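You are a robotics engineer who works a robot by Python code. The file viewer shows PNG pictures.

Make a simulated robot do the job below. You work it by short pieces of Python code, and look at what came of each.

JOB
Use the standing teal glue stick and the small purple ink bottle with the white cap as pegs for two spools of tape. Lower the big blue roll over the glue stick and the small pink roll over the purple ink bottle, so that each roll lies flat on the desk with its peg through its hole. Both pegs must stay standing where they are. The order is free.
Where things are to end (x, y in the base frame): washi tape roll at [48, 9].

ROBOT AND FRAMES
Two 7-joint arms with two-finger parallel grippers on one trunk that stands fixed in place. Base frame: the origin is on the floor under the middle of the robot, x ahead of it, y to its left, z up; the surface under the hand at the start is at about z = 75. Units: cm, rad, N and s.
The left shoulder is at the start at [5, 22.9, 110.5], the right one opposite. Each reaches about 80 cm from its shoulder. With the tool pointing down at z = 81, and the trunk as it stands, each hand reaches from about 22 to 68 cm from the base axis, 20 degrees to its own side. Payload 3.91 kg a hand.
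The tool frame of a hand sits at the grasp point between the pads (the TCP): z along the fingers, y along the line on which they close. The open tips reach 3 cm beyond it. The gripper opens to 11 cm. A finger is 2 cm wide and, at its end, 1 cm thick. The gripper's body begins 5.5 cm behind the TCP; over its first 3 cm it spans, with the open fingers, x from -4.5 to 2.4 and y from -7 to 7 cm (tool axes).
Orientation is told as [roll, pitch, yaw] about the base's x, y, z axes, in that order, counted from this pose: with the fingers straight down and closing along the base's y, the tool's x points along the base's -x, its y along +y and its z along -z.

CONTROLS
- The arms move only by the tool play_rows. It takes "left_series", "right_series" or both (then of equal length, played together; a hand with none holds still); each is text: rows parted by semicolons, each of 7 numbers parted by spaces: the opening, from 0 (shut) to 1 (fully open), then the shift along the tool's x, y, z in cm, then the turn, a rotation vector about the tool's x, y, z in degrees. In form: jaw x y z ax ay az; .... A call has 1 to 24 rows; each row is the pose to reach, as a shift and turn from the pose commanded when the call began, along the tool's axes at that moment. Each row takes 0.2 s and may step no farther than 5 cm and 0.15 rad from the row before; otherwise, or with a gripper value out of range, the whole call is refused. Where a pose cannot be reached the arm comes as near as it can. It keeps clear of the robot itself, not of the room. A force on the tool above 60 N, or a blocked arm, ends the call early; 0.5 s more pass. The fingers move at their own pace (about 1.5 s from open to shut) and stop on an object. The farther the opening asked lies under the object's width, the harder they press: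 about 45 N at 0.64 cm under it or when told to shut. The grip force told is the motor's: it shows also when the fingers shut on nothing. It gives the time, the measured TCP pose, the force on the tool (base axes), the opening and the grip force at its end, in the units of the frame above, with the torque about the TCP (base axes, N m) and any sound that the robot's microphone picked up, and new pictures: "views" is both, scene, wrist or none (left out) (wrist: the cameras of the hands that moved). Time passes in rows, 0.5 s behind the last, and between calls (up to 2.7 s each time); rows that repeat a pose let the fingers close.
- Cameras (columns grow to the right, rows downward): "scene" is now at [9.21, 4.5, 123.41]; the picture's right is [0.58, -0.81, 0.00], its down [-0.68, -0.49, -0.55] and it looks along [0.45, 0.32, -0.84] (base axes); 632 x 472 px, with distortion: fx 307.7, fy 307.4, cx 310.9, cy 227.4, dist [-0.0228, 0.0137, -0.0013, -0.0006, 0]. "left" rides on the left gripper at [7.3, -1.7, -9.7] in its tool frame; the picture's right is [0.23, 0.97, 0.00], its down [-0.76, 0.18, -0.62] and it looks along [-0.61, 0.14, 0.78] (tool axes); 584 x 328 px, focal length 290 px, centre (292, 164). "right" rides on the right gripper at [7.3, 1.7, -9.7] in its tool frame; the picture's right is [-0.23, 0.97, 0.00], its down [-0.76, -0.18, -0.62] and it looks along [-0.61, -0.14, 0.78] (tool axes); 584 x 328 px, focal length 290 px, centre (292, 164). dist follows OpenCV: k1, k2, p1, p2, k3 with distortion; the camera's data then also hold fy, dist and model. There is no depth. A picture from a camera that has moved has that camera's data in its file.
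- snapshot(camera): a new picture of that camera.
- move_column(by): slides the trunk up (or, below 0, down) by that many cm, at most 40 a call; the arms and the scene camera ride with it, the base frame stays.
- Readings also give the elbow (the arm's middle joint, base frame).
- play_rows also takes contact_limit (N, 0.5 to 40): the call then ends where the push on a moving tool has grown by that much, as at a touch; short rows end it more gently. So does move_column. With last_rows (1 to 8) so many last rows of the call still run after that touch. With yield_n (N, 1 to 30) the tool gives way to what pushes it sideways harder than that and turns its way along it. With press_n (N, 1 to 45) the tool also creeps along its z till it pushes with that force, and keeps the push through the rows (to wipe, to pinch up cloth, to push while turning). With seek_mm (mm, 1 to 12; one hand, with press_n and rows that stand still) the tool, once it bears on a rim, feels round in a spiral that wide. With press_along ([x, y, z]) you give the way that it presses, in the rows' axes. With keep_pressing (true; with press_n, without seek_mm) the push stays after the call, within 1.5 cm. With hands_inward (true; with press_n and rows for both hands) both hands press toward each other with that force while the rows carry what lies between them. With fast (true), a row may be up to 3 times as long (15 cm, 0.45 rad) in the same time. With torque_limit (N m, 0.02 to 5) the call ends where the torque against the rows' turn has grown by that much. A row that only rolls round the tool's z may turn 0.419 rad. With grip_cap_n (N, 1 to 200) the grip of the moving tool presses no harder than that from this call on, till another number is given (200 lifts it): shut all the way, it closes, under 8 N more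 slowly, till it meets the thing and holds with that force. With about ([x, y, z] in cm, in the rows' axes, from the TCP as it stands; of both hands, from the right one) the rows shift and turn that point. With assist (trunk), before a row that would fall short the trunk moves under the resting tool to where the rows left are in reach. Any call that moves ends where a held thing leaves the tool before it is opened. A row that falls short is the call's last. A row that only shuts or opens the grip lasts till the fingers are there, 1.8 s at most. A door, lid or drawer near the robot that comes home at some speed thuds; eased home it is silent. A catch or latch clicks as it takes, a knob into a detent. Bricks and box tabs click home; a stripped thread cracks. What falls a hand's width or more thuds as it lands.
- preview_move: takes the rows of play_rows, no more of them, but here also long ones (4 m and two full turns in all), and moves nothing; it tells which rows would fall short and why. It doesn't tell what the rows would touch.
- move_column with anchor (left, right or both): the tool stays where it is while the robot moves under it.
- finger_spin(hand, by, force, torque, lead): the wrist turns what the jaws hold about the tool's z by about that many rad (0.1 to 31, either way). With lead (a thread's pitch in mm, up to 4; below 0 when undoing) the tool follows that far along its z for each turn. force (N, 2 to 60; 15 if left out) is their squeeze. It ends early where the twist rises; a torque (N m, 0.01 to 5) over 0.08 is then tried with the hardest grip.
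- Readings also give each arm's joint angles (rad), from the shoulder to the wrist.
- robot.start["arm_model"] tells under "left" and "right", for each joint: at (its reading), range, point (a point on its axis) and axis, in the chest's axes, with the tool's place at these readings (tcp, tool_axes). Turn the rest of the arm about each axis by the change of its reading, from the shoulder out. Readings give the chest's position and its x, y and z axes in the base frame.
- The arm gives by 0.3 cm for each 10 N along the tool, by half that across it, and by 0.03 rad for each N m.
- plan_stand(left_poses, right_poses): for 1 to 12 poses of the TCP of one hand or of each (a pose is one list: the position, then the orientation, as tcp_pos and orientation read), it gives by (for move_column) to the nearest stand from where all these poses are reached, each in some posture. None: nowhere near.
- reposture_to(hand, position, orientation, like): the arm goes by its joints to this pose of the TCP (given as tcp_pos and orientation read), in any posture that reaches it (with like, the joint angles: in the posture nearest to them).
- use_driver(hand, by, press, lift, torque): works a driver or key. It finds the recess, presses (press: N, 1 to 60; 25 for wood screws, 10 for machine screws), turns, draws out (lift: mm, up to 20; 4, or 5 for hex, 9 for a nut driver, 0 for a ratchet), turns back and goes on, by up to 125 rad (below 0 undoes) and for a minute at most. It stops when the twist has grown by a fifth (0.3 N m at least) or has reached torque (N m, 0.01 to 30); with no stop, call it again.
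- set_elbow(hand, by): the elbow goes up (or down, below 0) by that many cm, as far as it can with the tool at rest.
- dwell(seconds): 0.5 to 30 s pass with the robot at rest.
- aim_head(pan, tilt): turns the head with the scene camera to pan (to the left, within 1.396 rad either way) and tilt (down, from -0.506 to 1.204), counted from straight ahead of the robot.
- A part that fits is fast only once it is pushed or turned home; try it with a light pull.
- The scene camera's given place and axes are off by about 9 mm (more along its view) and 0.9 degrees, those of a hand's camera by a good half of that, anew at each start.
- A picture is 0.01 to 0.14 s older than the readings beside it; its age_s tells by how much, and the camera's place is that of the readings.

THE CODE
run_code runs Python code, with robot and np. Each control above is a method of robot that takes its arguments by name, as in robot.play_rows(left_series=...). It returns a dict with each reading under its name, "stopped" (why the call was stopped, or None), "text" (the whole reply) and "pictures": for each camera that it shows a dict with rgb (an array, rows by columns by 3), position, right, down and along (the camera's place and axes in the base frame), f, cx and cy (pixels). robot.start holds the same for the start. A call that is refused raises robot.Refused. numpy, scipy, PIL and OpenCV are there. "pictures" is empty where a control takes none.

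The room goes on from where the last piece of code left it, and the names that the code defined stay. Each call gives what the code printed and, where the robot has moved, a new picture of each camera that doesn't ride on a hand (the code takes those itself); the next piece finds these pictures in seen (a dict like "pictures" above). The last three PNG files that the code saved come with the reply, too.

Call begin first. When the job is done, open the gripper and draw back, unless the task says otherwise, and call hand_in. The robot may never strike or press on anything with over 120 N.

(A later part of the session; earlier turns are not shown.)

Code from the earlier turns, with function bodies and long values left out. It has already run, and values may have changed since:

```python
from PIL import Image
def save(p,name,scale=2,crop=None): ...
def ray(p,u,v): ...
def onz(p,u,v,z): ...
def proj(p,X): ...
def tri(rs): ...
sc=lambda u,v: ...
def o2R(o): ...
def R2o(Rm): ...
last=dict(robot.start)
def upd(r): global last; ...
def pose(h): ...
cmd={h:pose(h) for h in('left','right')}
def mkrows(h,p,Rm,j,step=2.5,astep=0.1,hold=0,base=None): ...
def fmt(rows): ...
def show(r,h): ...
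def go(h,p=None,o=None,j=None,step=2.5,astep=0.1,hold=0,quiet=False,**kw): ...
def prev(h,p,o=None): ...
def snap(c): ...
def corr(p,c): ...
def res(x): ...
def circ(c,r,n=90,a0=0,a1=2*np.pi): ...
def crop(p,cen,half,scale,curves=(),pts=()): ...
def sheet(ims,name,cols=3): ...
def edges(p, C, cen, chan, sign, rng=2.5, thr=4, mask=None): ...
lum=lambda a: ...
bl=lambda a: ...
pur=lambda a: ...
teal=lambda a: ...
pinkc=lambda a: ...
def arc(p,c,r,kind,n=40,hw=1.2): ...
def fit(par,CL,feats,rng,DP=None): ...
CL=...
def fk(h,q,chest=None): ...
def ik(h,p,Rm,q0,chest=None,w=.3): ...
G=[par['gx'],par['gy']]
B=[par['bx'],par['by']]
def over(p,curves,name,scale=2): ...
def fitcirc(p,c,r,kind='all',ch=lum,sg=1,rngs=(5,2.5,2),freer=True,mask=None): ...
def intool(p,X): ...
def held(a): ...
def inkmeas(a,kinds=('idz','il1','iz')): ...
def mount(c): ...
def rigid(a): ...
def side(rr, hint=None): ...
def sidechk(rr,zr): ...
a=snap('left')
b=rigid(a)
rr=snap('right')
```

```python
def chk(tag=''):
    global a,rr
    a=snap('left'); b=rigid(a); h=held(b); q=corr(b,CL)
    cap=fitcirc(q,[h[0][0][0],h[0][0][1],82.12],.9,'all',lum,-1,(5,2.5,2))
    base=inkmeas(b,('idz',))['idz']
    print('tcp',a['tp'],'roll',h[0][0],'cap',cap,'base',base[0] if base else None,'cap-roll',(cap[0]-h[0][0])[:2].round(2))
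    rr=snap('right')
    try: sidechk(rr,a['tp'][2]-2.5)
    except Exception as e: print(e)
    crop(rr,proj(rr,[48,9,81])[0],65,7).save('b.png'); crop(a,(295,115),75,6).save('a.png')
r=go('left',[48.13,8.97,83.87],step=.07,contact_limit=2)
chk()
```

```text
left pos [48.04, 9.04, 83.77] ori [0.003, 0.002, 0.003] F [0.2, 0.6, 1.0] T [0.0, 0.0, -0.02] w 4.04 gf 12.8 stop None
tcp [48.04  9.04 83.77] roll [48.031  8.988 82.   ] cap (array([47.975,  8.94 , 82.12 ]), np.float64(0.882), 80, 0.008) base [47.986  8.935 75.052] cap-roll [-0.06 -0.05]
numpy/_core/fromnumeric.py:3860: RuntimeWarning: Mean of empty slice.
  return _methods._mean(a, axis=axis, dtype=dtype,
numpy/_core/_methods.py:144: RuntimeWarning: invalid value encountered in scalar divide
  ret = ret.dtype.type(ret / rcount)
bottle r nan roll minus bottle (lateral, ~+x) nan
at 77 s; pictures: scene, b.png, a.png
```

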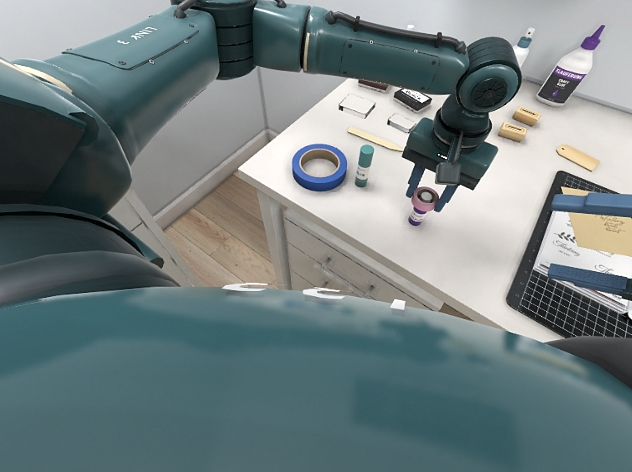

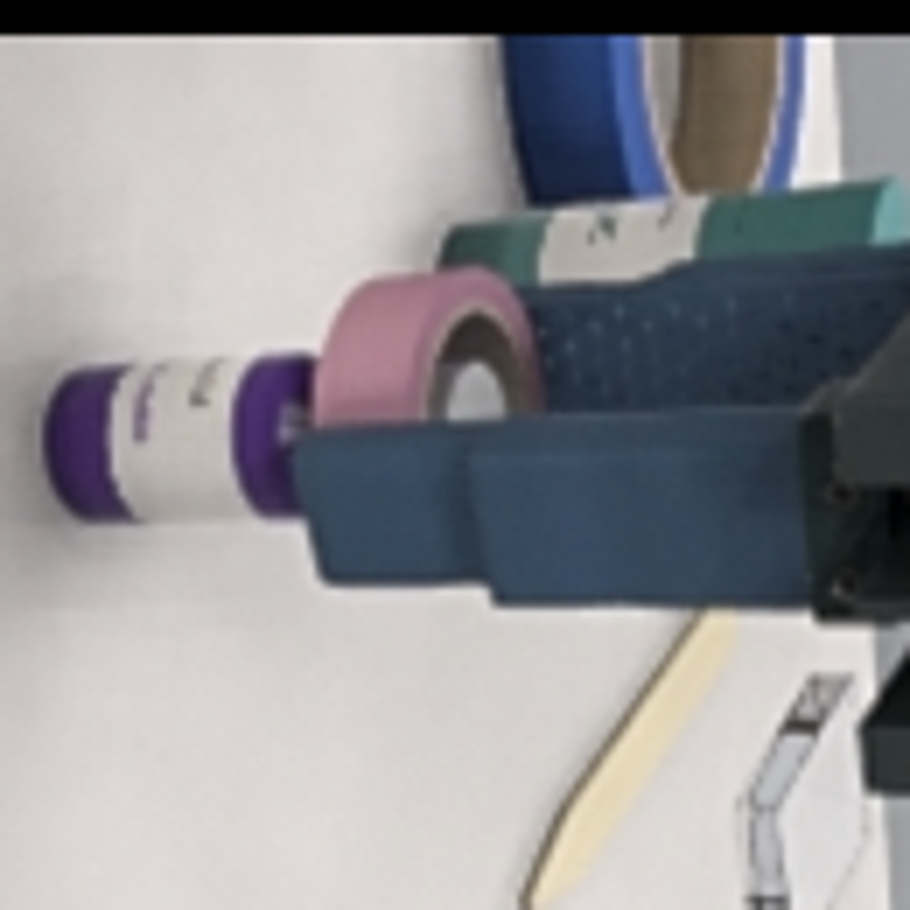

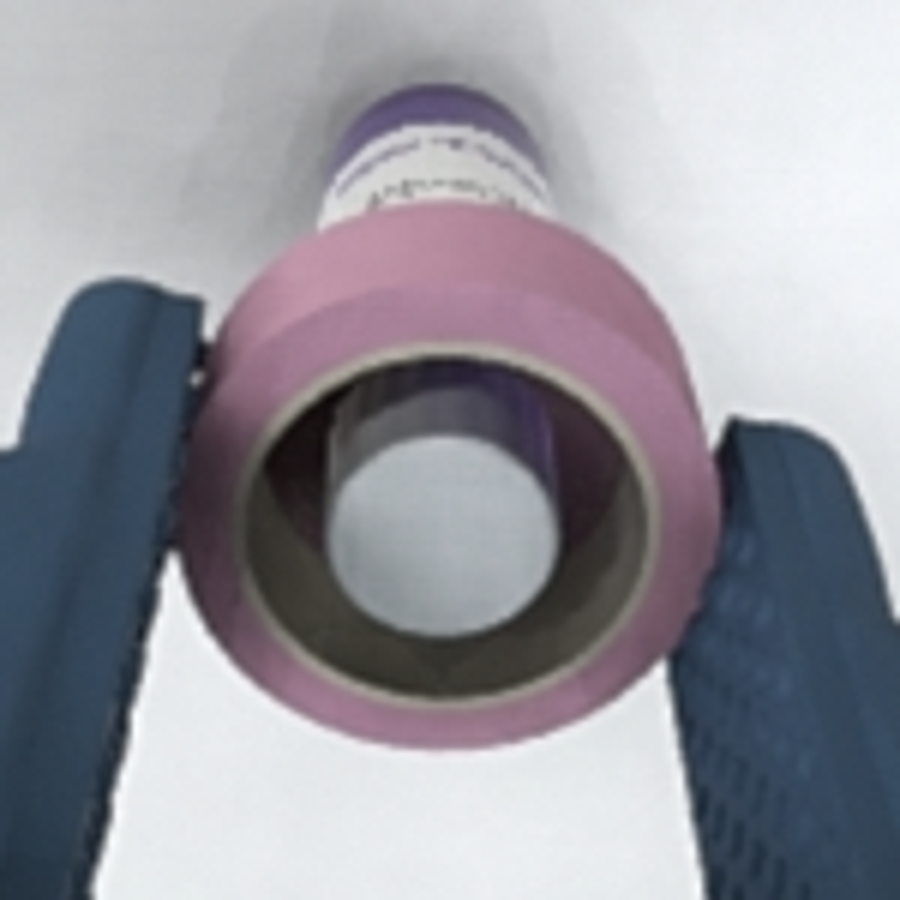

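```python
import warnings; warnings.filterwarnings('ignore')
r=go('left',[48.11,8.94,81.9],step=.09,contact_limit=2)
chk()
```

```text
left pos [47.99, 8.86, 81.76] ori [0.003, 0.002, 0.003] F [-0.3, -0.2, 0.0] T [-0.02, -0.01, 0.02] w 4.04 gf 12.2 stop None
tcp [47.99  8.86 81.76] roll [47.983  8.813 79.99 ] cap (array([48.002,  8.811, 82.12 ]), np.float64(0.898), 39, 0.027) base [48.031  8.835 75.052] cap-roll [ 0.02 -0.  ]
bottle r nan roll minus bottle (lateral, ~+x) nan
at 82 s; pictures: scene, b.png, a.png
```

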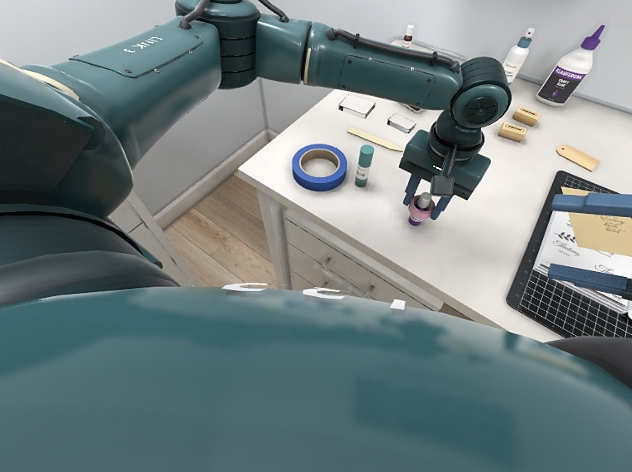

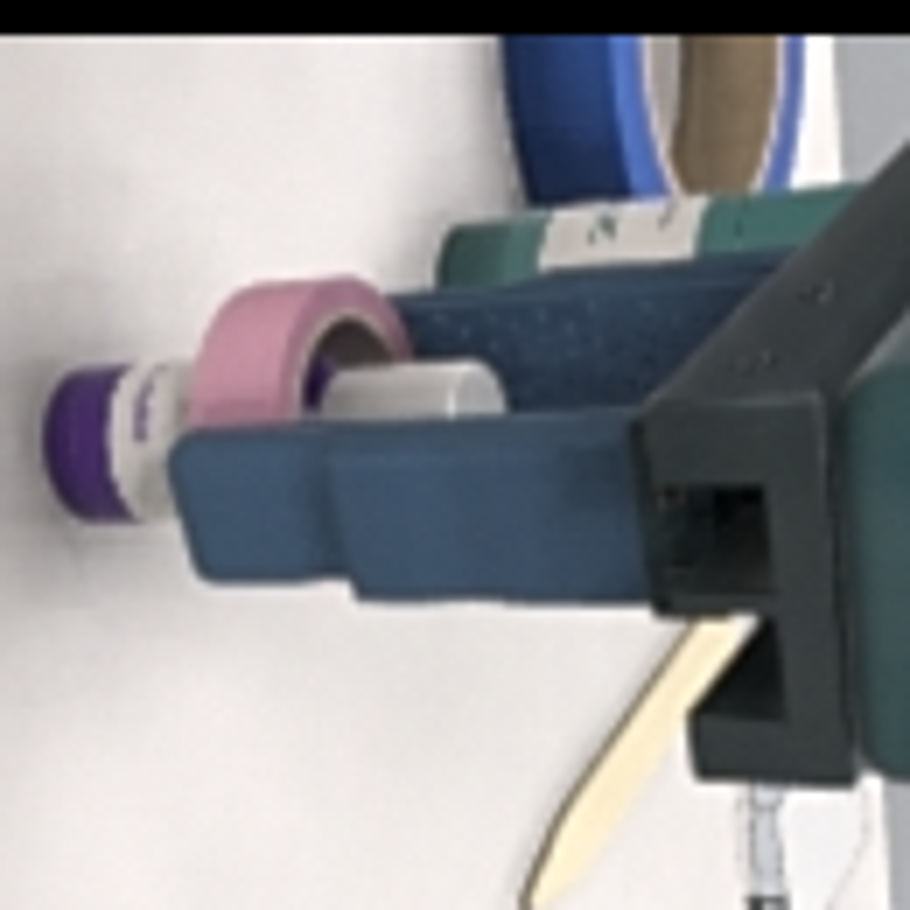

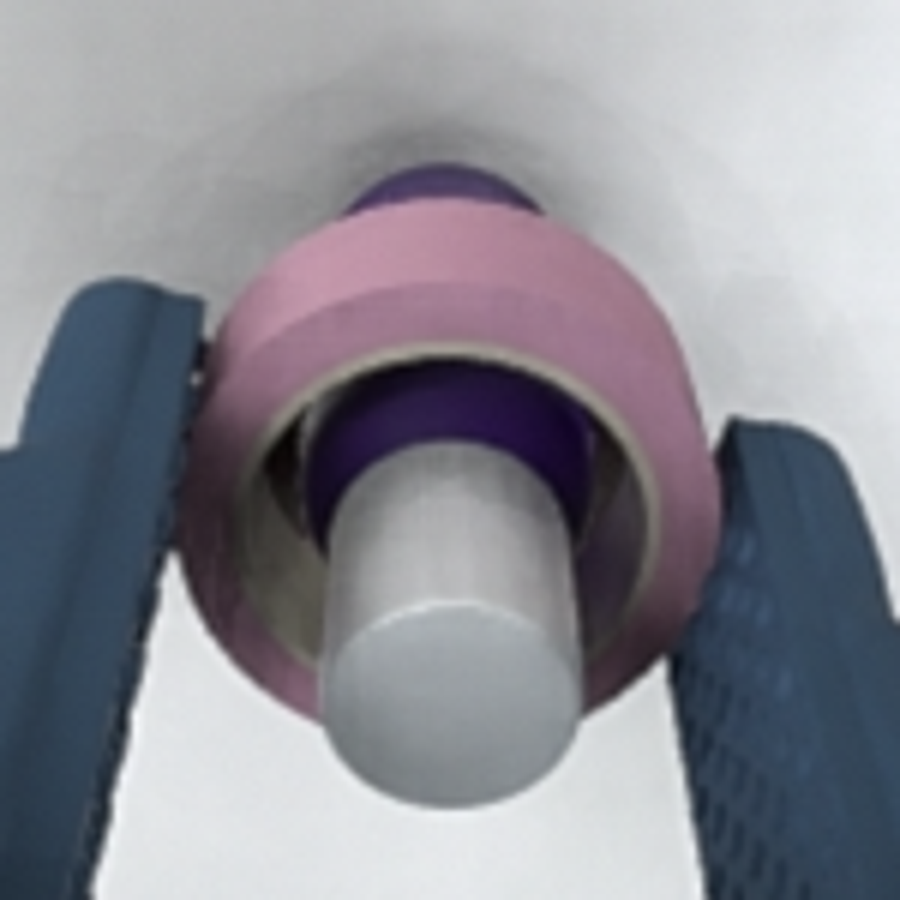

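```python
r=go('left',[48.11,8.95,79.6],step=.1,contact_limit=2)
if not r['stopped']:
    r=go('left',[48.11,8.95,78.1],step=.07,contact_limit=2)
a=snap('left'); rr=snap('right'); print(held(rigid(a)))
crop(rr,proj(rr,[48,9,81])[0],65,7).save('b.png'); crop(a,(295,135),85,6).save('a.png')
```

```text
left pos [47.88, 8.84, 79.48] ori [0.003, 0.002, 0.003] F [0.0, 0.4, -0.7] T [0.01, -0.01, -0.02] w 4.04 gf 11.9 stop None
!! clock: 92.0
left_tcp_pos: [47.93, 8.92, 78.21]
left_orientation: [0.003, 0.002, 0.003]
left_contact_force: [0.1, -0.6, 0.4]
left_torque: [0.01, -0.04, -0.01]
left_grip_width: 4.04
left_grasp_force: 12.6
left_joint angles: [1.354, 0.44, -1.665, 1.522, 1.381, -1.381, 1.114]
left_elbow: [33.19, 34.43, 103.39]
right_tcp_pos: [44.76, -10.14, 90.12]
right_orientation: [1.048, 0.005, -0.002]
right_contact_force: [0.1, 0.9, 0.0]
right_torque: [-0.01, 0.04, -0.01]
right_grip_width: 11.0
right_grasp_force: 0.0
right_joint angles: [1.094, 0.951, -1.276, 1.799, -0.96, 0.867, -2.688]
right_elbow: [22.57, -47.0, 101.09]
left joints allow a turn about the tool's z of: [4.014, -1.92]
trunk travel left (down, up): [-31.8, 18.5]
chest position: [0.04, 0.02, 109.73]
chest axes: [[1.0, 0.0, 0.0], [0.0, 1.0, 0.0], [0.0, 0.0, 1.0]]
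head pan, tilt: [0.621, 0.99]
stopped in row 22 (left hand): the force on the tool changed by as much as was asked; the commanded pose now lies on the row's line, as far along as the tool got
left pos [47.93, 8.92, 78.21] ori [0.003, 0.002, 0.003] F [0.1, -0.6, 0.4] T [0.01, -0.04, -0.01] w 4.04 gf 12.6 stop stopped in row 22 (left hand): the force on the tool changed by as much as was asked; the commanded pose now lies on the row's line, as far along as the tool got
((array([47.916,  8.849, 76.44 ]), np.float64(1.533), 38, 0.022), array([ 0.011, -0.076,  1.77 ]))
at 92 s; pictures: scene, b.png, a.png
```

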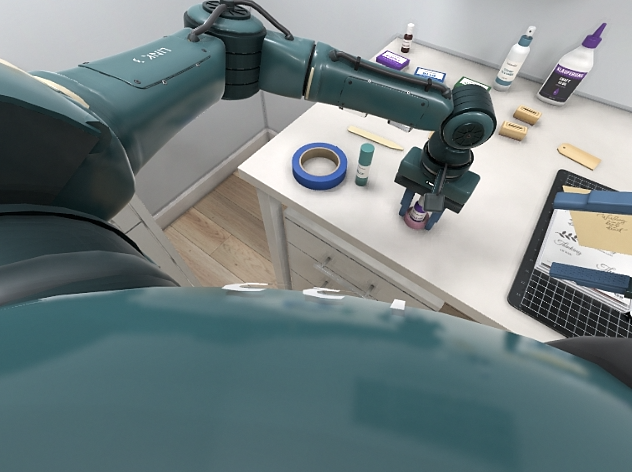

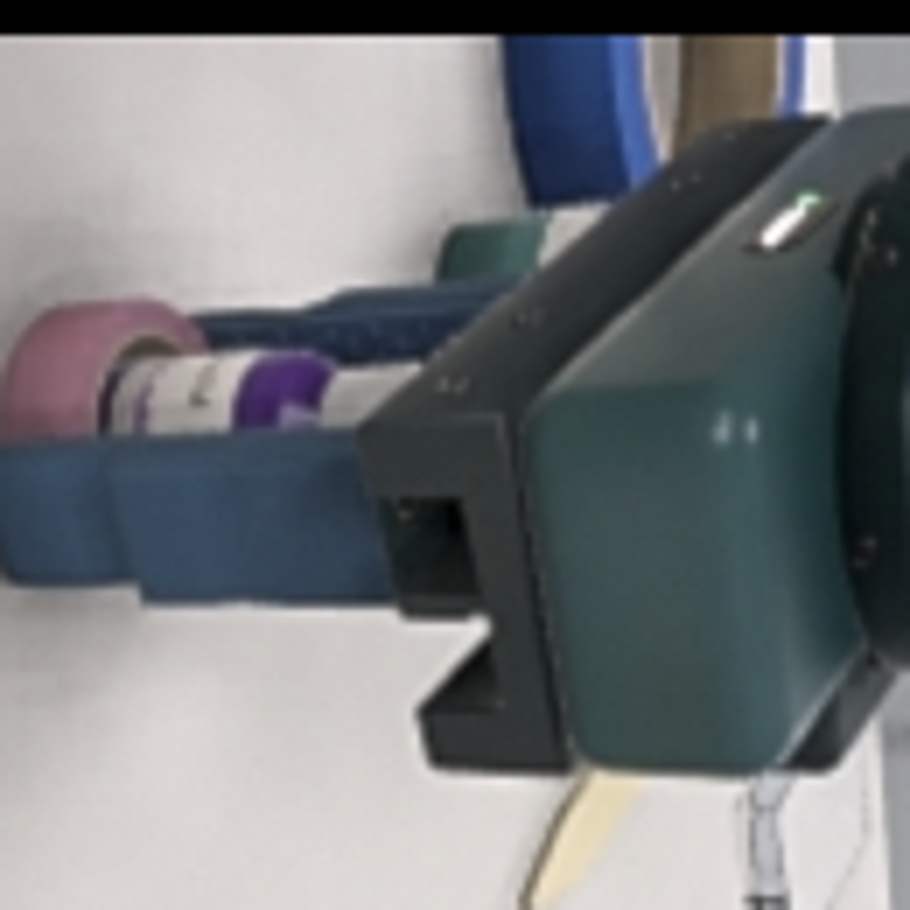

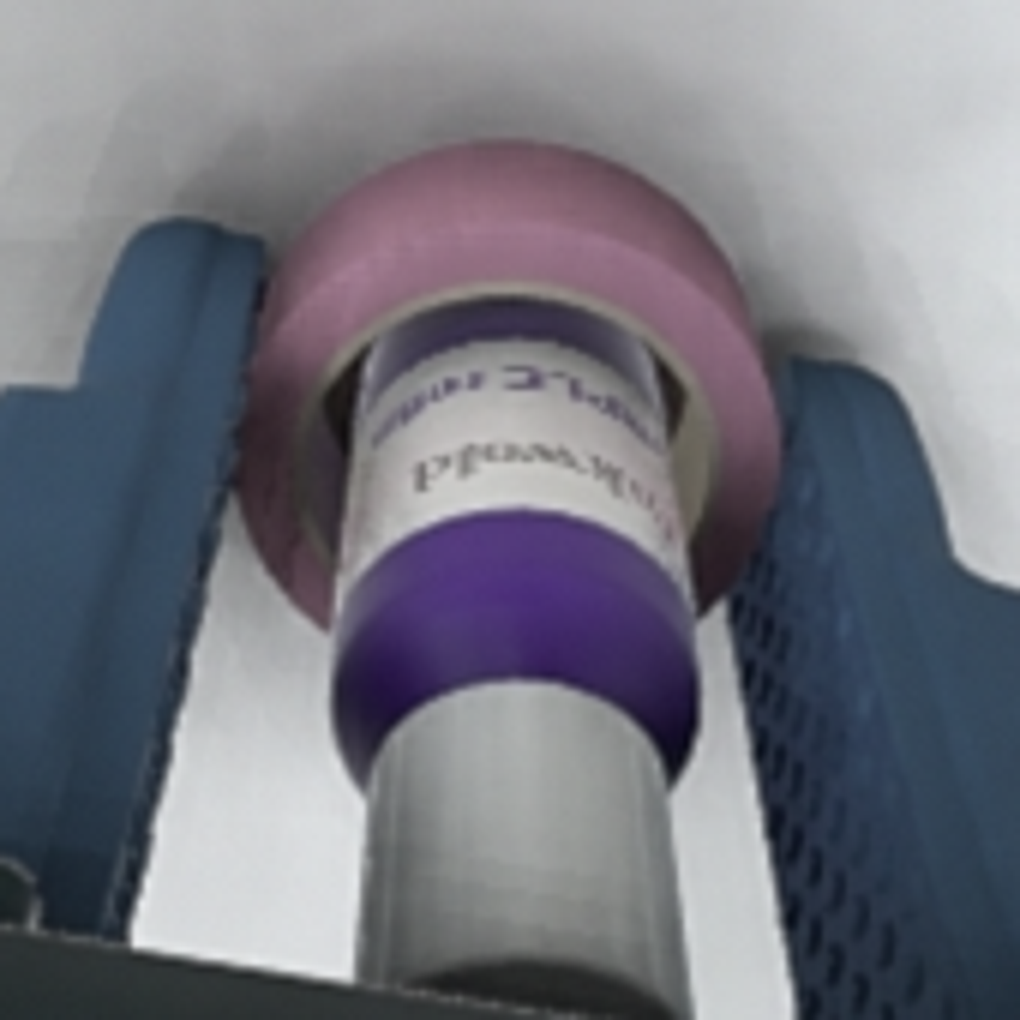

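```python
go('left',j=0.58,hold=4)
p=cmd['left'][0]
go('left',[p[0],p[1],82],step=.5)
go('left',[p[0],p[1],93],[0,0,0],step=1.5,hold=1)
a=snap('left'); rr=snap('right')
crop(rr,proj(rr,[48,9,79])[0],60,7).save('b.png'); save(a,'a.png')
```

```text
left pos [47.93, 8.92, 78.22] ori [0.003, 0.002, 0.003] F [0.0, -0.8, -0.1] T [-0.02, 0.0, -0.03] w 6.4 gf 0.0 stop None
left pos [48.05, 8.94, 82.08] ori [0.003, 0.002, 0.003] F [0.0, 0.6, -0.5] T [0.02, -0.03, 0.0] w 6.4 gf 0.1 stop None
left pos [47.88, 8.87, 92.96] ori [-0.003, -0.004, -0.002] F [-0.7, 0.7, 0.2] T [0.0, -0.01, -0.01] w 6.4 gf 0.0 stop None
at 97 s; pictures: scene, b.png, a.png
```

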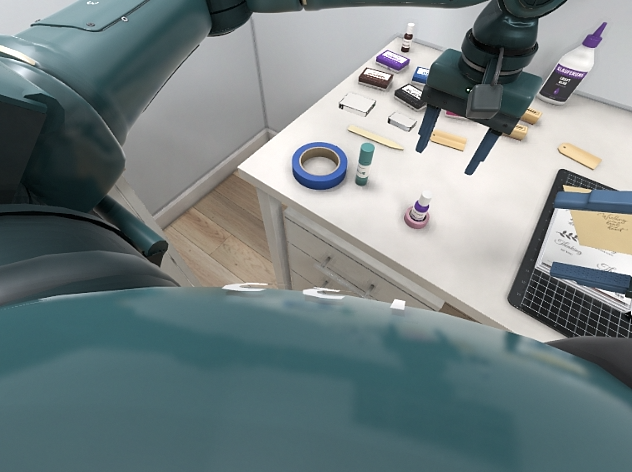

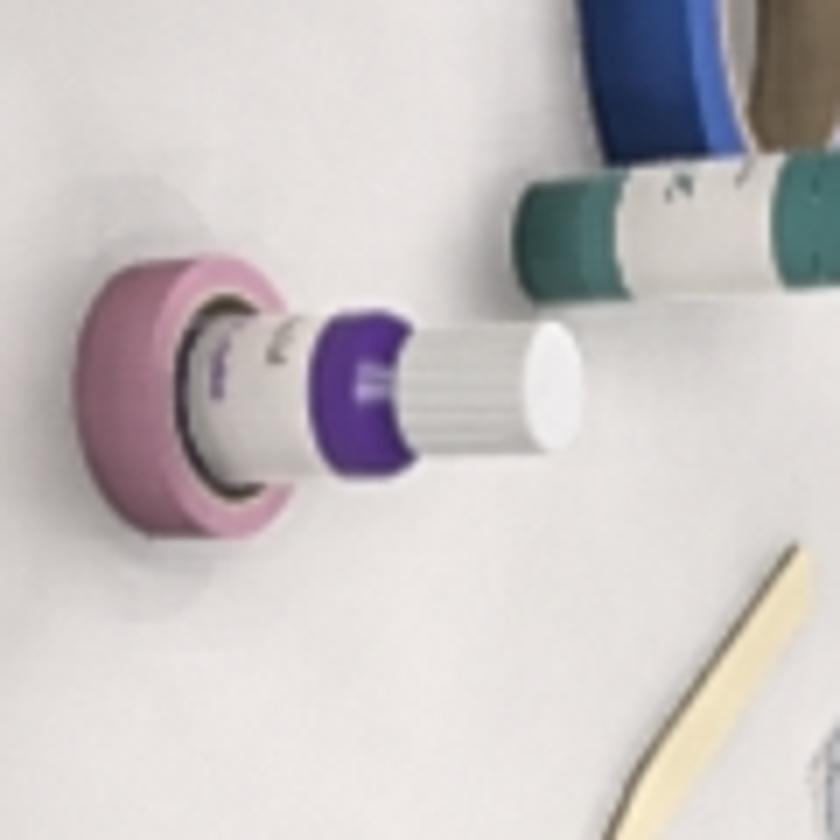

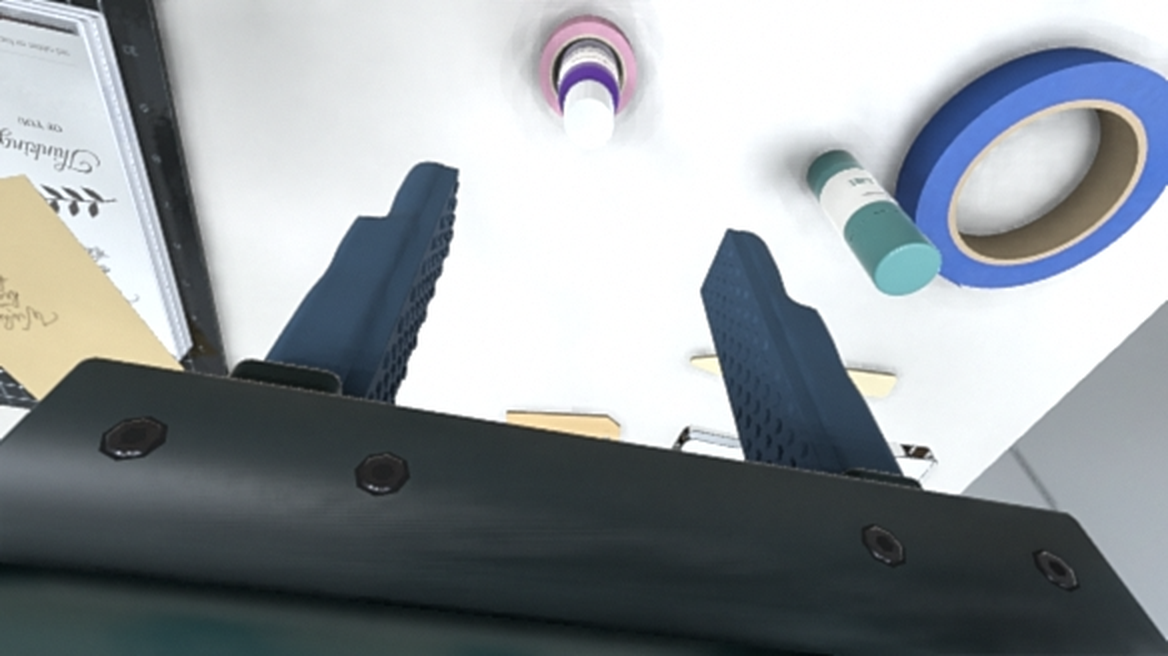

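```python
q=corr(rigid(a),CL)
def ontoolx(u,v,x):
    o,d=ray(q,u/2,v/2); o=intool(a,o); d=a['tR'].T@d; return (o+d*(x-o[0])/d[0]).round(2)
for n,(u,v) in dict(tipin=(458,168),tipout=(412,166),stepin=(388,215),stepout=(357,217),mid=(310,290),base=(268,358),blk=(236,365),blk2=(340,378),rtip=(735,229),rstep=(815,308),rbase=(900,472),rblk=(920,484)).items(): print(n,ontoolx(u,v,1.0))
for u,v in ((93,357),(600,437),(1070,513)): print('body edge',ontoolx(u,v,2.4))
go('left',[47,28,95],[0,0,0],j=0.38,hold=2)
a=snap('left'); q=corr(rigid(a),CL)
print('blue',fitcirc(q,[*B,77.43],4.13,'all',bl,1),'glue',fitcirc(q,[*G,83.95],1.19,'far',teal,-1))
over(q,[circ([*G,83.95],1.2,20),circ([*B,77.43],5.6,60),circ([*B,77.43],4.13,60)],'a.png')
```

```text
tipin [ 1.   -3.34  2.9 ]
tipout [ 1.   -4.28  2.5 ]
stepin [ 1.   -4.22  0.24]
stepout [ 1.   -4.7  -0.05]
mid [ 1.   -4.7  -2.42]
base [ 1.   -4.68 -3.98]
blk [ 1.   -4.98 -4.2 ]
blk2 [ 1.   -3.71 -4.13]
rtip [1.   3.41 2.87]
rstep [ 1.    4.57 -0.01]
rbase [ 1.    4.56 -4.2 ]
rblk [ 1.    4.81 -4.37]
body edge [ 2.4 -5.4 -5.7]
body edge [ 2.4  -0.54 -5.7 ]
body edge [ 2.4   5.21 -5.72]
left pos [46.97, 28.03, 94.8] ori [0.0, 0.0, -0.008] F [-0.1, 0.0, 0.2] T [0.0, 0.01, -0.01] w 4.3 gf 0.1 stop None
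blue (array([47.602, 30.615, 77.43 ]), np.float64(4.103), 68, 0.006) glue (array([49.817, 21.959, 83.95 ]), np.float64(1.167), 40, 0.006)
at 100 s; pictures: scene, a.png
```

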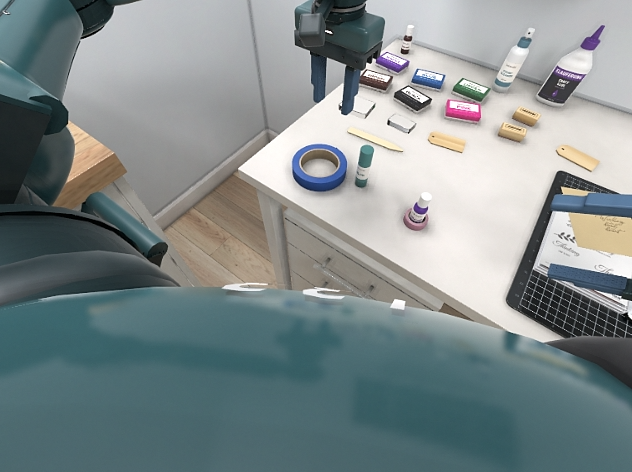

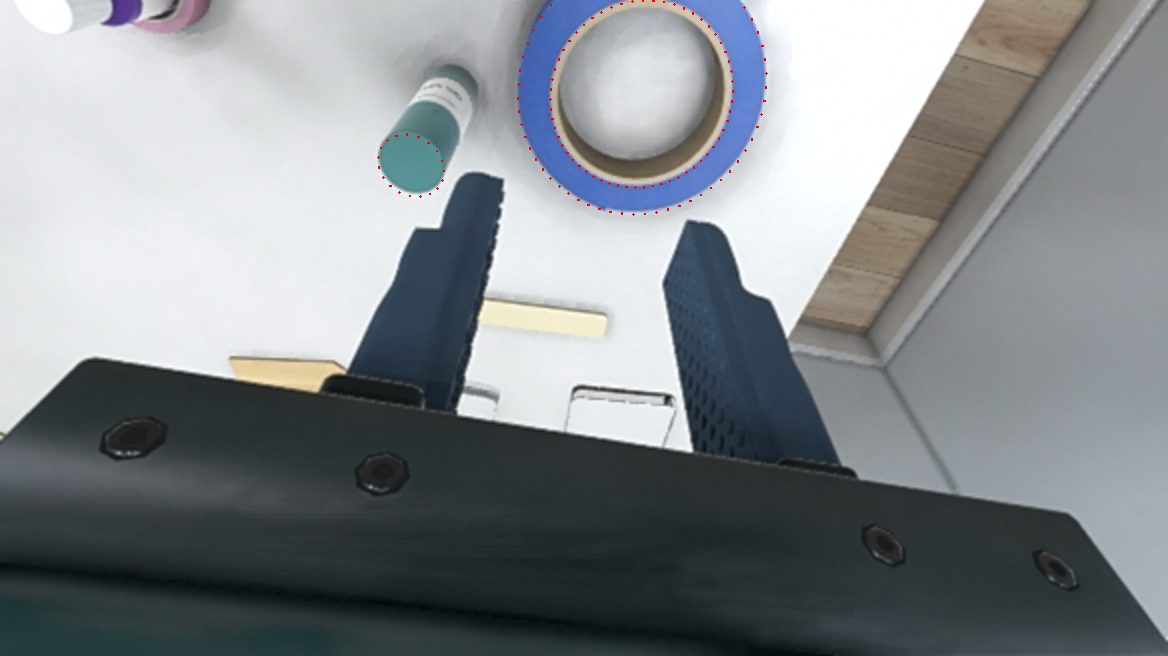

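```python
go('left',[47.7,35.3,90],[0,0,0])
go('left',[47.7,35.3,82.2],[0,0,0],step=1.2,hold=2)
a=snap('left'); q=corr(rigid(a),CL)
print('blue',fitcirc(q,[*B,77.43],4.13,'all',bl,1,mask=a['rgb'].mean(2)<60))
over(q,[circ([*B,77.43],5.6,60),circ([*B,77.43],4.13,60)],'a.png')
```

```text
left pos [47.83, 35.32, 90.02] ori [-0.001, 0.0, 0.001] F [0.9, -0.4, 1.4] T [-0.01, 0.01, -0.03] w 4.3 gf 0.0 stop None
left pos [47.98, 35.43, 82.17] ori [-0.001, 0.002, 0.001] F [-0.2, 0.0, 0.0] T [0.04, -0.03, 0.03] w 4.23 gf 0.0 stop None
blue (array([47.798, 30.732, 77.43 ]), np.float64(4.142), 56, 0.007)
at 103 s; pictures: scene, a.png
```

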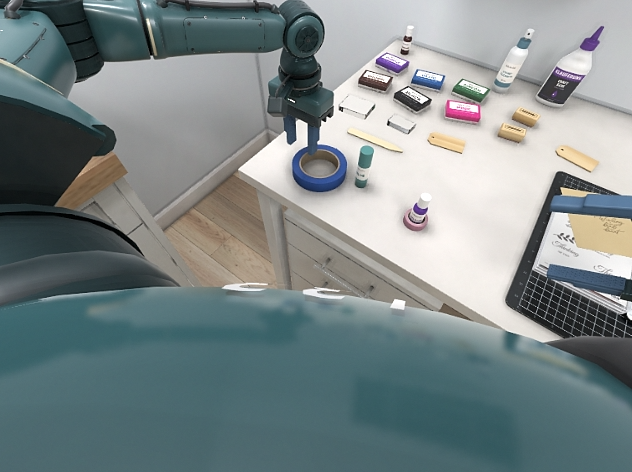

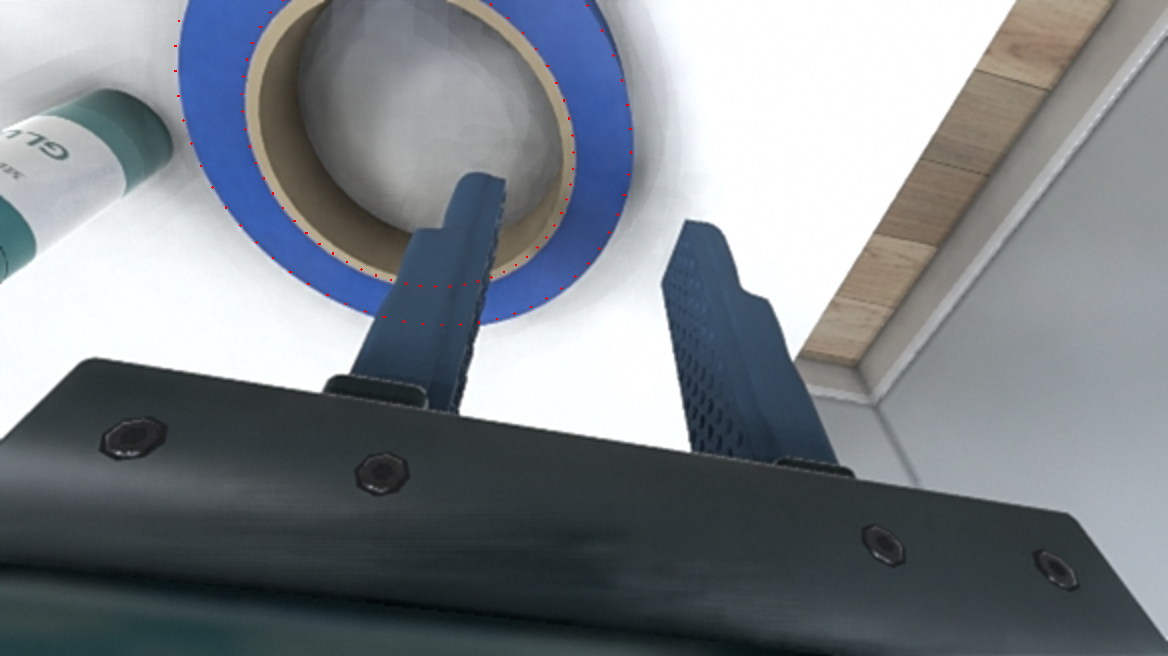

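```python
r=go('left',[47.6,35.3,79.15],step=.3,contact_limit=4)
a=snap('left'); q=corr(rigid(a),CL)
dark=lambda a:(a['rgb'][...,2].astype(int)-a['rgb'][...,1]<38)&(a['rgb'][...,2].astype(int)-a['rgb'][...,0]>12)&(a['rgb'].mean(2)<110)
f=fitcirc(q,[47.75,30.7,77.43],4.13,'all',bl,1); print('blue',f,'tcp',a['tp'],(f[0]-a['tp']).round(2))
if not r['stopped']:
    go('left',j=0.0,hold=6,grip_cap_n=40)
    a0=snap('left'); save(a0,'a.png'); q=corr(rigid(a0),CL); f=fitcirc(q,f[0],4.13,'all',bl,1); print(f,intool(a0,f[0]).round(2)); BT=intool(a0,f[0])
    p=cmd['left'][0]; go('left',[p[0],p[1]+.2,82],step=.4,hold=3)
    a=snap('left'); q=corr(rigid(a),CL); c=a['tp']+a['tR']@BT
    over(q,[circ(c,5.6,60),circ(c,4.13,60)],'b.png')
```

```text
left pos [47.73, 35.37, 79.05] ori [-0.001, 0.002, 0.001] F [0.3, 0.6, 0.0] T [0.02, -0.01, 0.01] w 4.23 gf 0.1 stop None
blue (array([47.701, 30.673, 77.43 ]), np.float64(4.123), 66, 0.004) tcp [47.73 35.37 79.05] [-0.03 -4.7  -1.62]
left pos [47.73, 35.37, 79.05] ori [-0.001, 0.002, 0.001] F [-0.1, 0.0, 0.7] T [0.03, -0.05, -0.03] w 1.85 gf 38.0 stop None
(array([47.711, 30.661, 77.43 ]), np.float64(4.126), 67, 0.008) [ 0.02 -4.71  1.62]
left pos [47.6, 35.51, 81.96] ori [0.001, 0.002, 0.001] F [0.2, -1.0, -0.9] T [0.05, 0.01, 0.02] w 1.85 gf 37.7 stop None
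at 111 s; pictures: scene, a.png, b.png
```

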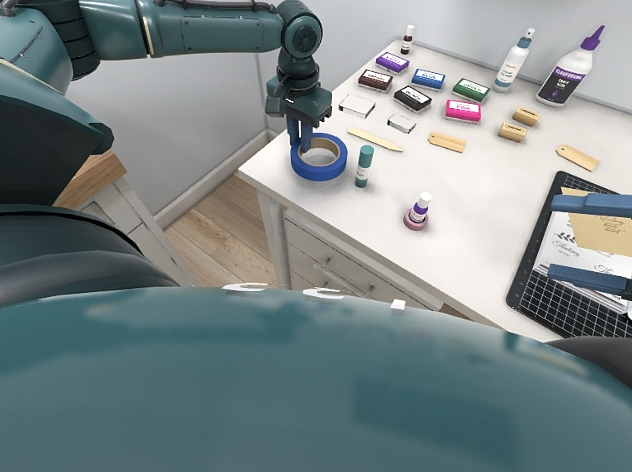

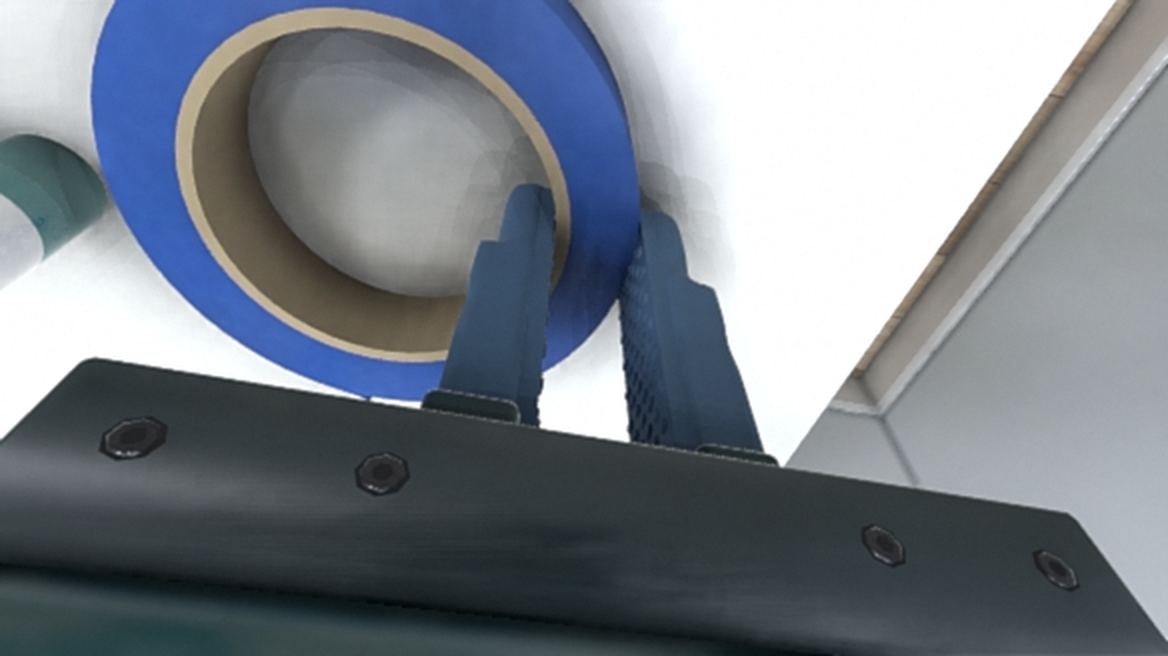

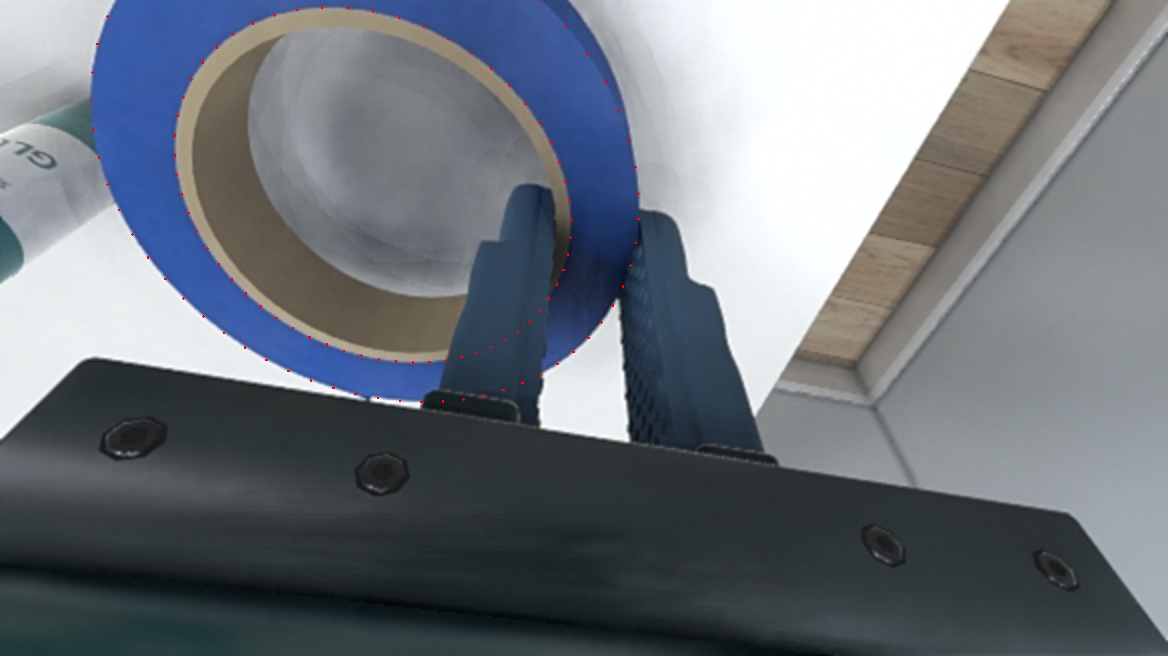

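```python
go('left',[47.6,35.5,91.5],step=1.0)
go('left',[49.95,27.15,91.5],step=.9,hold=1)
go('left',[49.95,27.15,89.3],step=.5,hold=2)
def bchk():
    global a,rr
    a=snap('left'); q=corr(rigid(a),CL); c=a['tp']+a['tR']@BT
    try: g=fitcirc(q,[*G,83.95],1.19,'all',lambda x:teal(x),-1)
    except Exception as e: g=None
    print('roll',c.round(2),'glue',g)
    over(q,[circ(c,5.6,60),circ(c,4.13,60),circ([*G,83.95],1.2,30),circ([*G,75.03],1.2,30)],'a.png')
    rr=snap('right'); im=Image.fromarray(rr['rgb']).crop((230,0,450,140)).rotate(90,expand=True); im.resize((im.width*4,im.height*4),Image.BICUBIC).save('b.png')
bchk()
```

```text
left pos [47.74, 35.57, 91.47] ori [0.001, 0.0, 0.001] F [-0.5, -0.2, -0.9] T [0.04, -0.01, 0.01] w 1.85 gf 37.9 stop None
left pos [50.09, 27.23, 91.65] ori [-0.005, -0.002, 0.0] F [0.0, 0.3, -1.0] T [0.05, 0.01, 0.04] w 1.85 gf 38.1 stop None
left pos [49.9, 27.28, 89.23] ori [-0.005, -0.002, 0.0] F [0.3, 0.2, -1.1] T [0.07, 0.01, -0.02] w 1.85 gf 37.4 stop None
roll [49.88 22.56 87.63] glue (array([49.783, 22.005, 83.95 ]), np.float64(1.182), 59, 0.012)
at 117 s; pictures: scene, a.png, b.png
```

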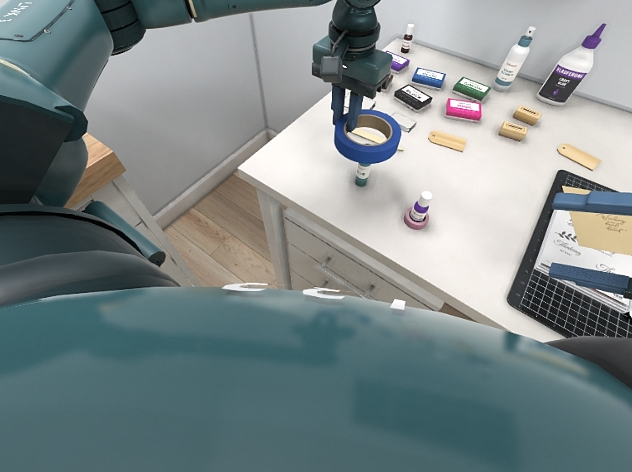

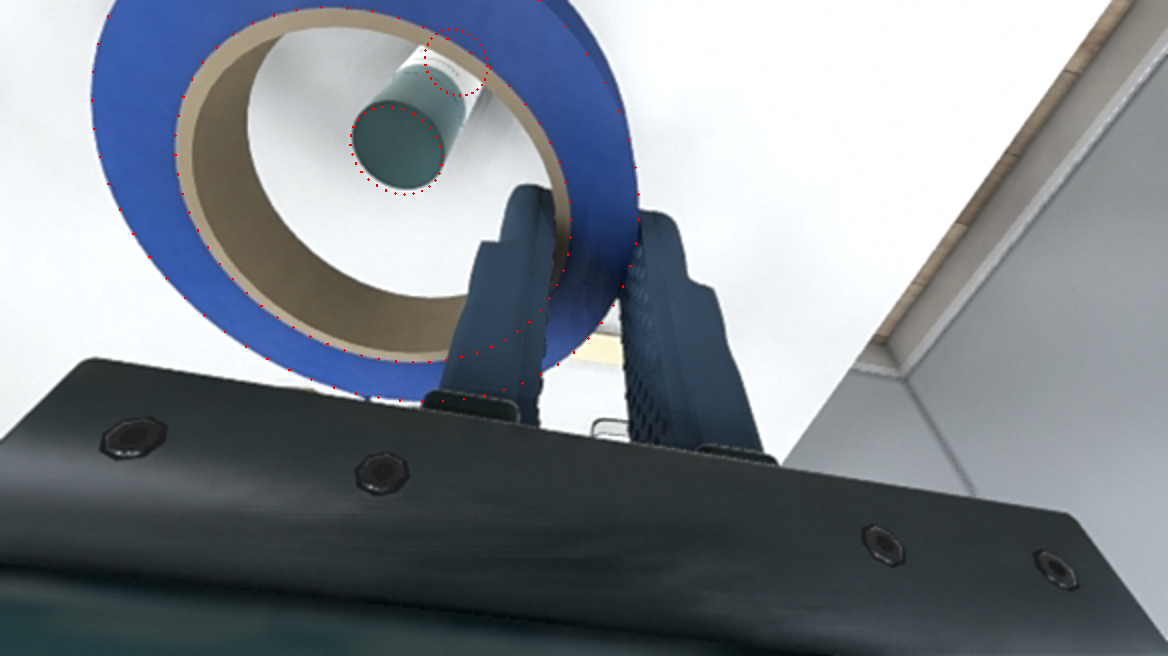

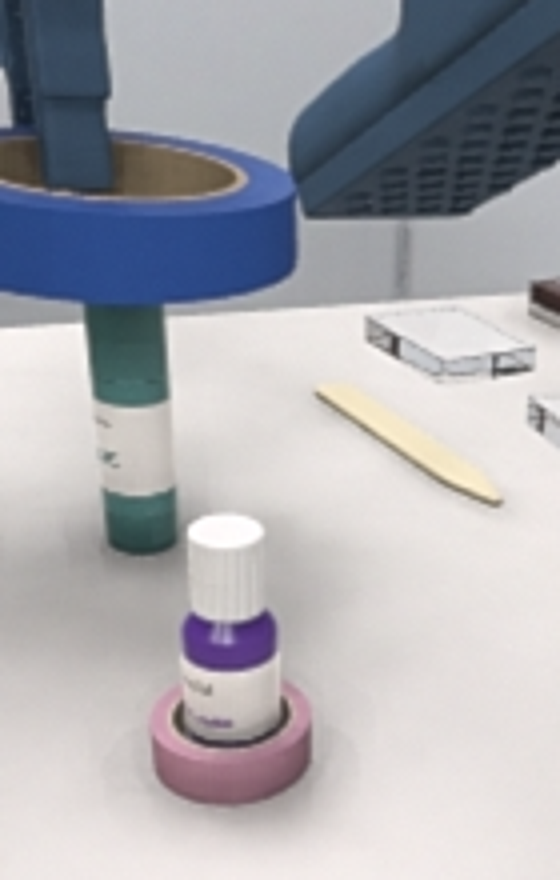

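```python
r=go('left',[49.9,27.15,85],[0,0,0],step=.25,contact_limit=2.5)
if not r['stopped']: r=go('left',[49.9,27.15,80.6],step=.25,contact_limit=2.5)
bchk()
```

```text
left pos [50.01, 27.35, 84.96] ori [-0.005, -0.002, 0.0] F [0.4, -0.2, -0.1] T [0.04, 0.04, 0.02] w 1.81 gf 37.6 stop None
left pos [50.02, 27.33, 80.6] ori [-0.005, -0.002, 0.0] F [0.5, 0.3, -1.1] T [0.05, -0.03, -0.01] w 1.81 gf 37.9 stop None
roll [50.   22.61 79.  ] glue (array([50.024, 21.938, 83.95 ]), np.float64(1.199), 19, 0.019)
at 125 s; pictures: scene, a.png, b.png
```

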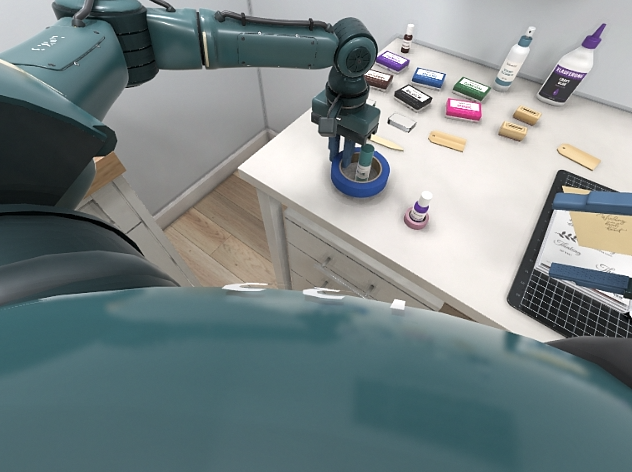

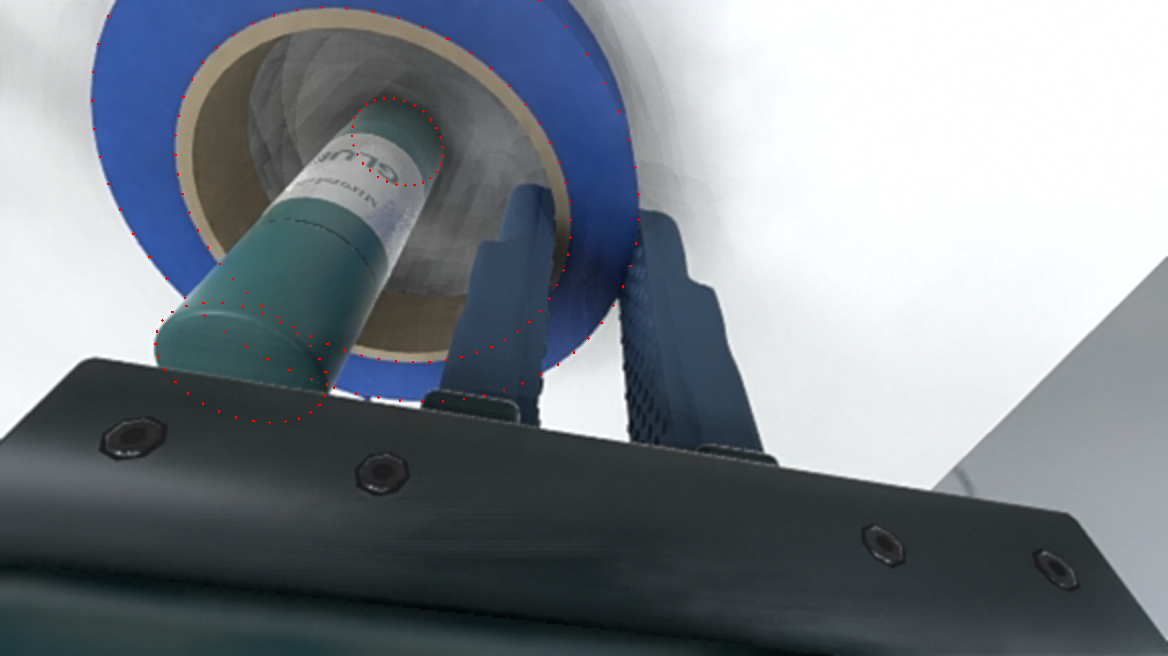

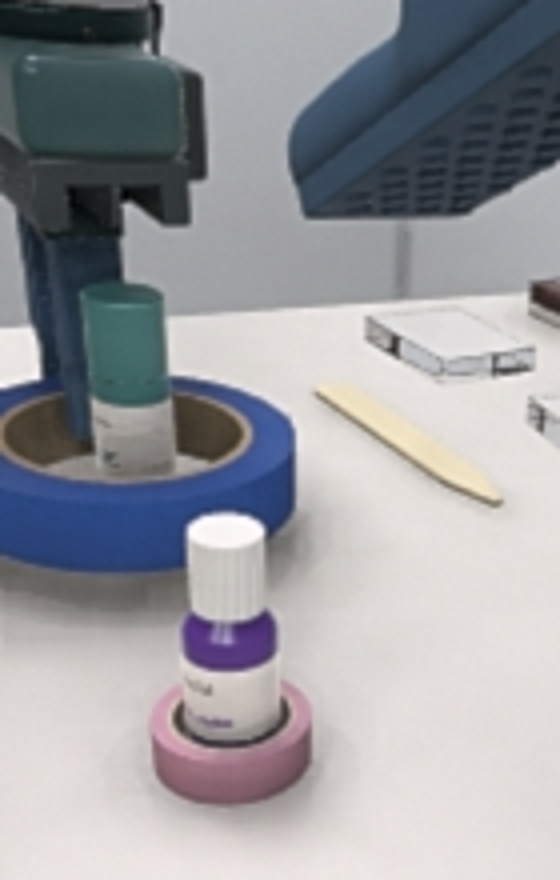

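```python
r=go('left',[49.9,27.1,78.85],step=.08,contact_limit=2.5)
bchk()
```

```text
!! clock: 130.1
left_tcp_pos: [50.01, 27.02, 79.12]
left_orientation: [-0.005, 0.0, 0.0]
left_contact_force: [0.3, 0.5, 0.0]
left_torque: [0.03, 0.06, 0.02]
left_grip_width: 1.81
left_grasp_force: 37.9
left_joint angles: [1.319, 0.843, -1.574, 1.534, 1.412, -1.37, 0.707]
left_elbow: [26.53, 44.61, 104.3]
right_tcp_pos: [44.76, -10.14, 90.11]
right_orientation: [1.048, 0.005, -0.002]
right_contact_force: [0.5, -0.6, -0.6]
right_torque: [0.01, -0.01, 0.0]
right_grip_width: 11.0
right_grasp_force: 0.1
right_joint angles: [1.094, 0.951, -1.274, 1.799, -0.962, 0.867, -2.686]
right_elbow: [22.7, -47.14, 101.17]
left joints allow a turn about the tool's z of: [3.665, -2.269]
trunk travel left (down, up): [-31.8, 18.5]
chest position: [0.05, -0.01, 109.74]
chest axes: [[1.0, 0.0, 0.0], [0.0, 1.0, 0.0], [0.0, 0.0, 1.0]]
head pan, tilt: [0.621, 0.99]
stopped in row 22 (left hand): the force on the tool changed by as much as was asked; the commanded pose now lies on the row's line, as far along as the tool got
left pos [50.01, 27.02, 79.12] ori [-0.005, 0.0, 0.0] F [0.3, 0.5, 0.0] T [0.03, 0.06, 0.02] w 1.81 gf 37.9 stop stopped in row 22 (left hand): the force on the tool changed by as much as was asked; the commanded pose now lies on the row's line, as far along as the tool got
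roll [49.99 22.3  77.52] glue None
at 130 s; pictures: scene, a.png, b.png
```

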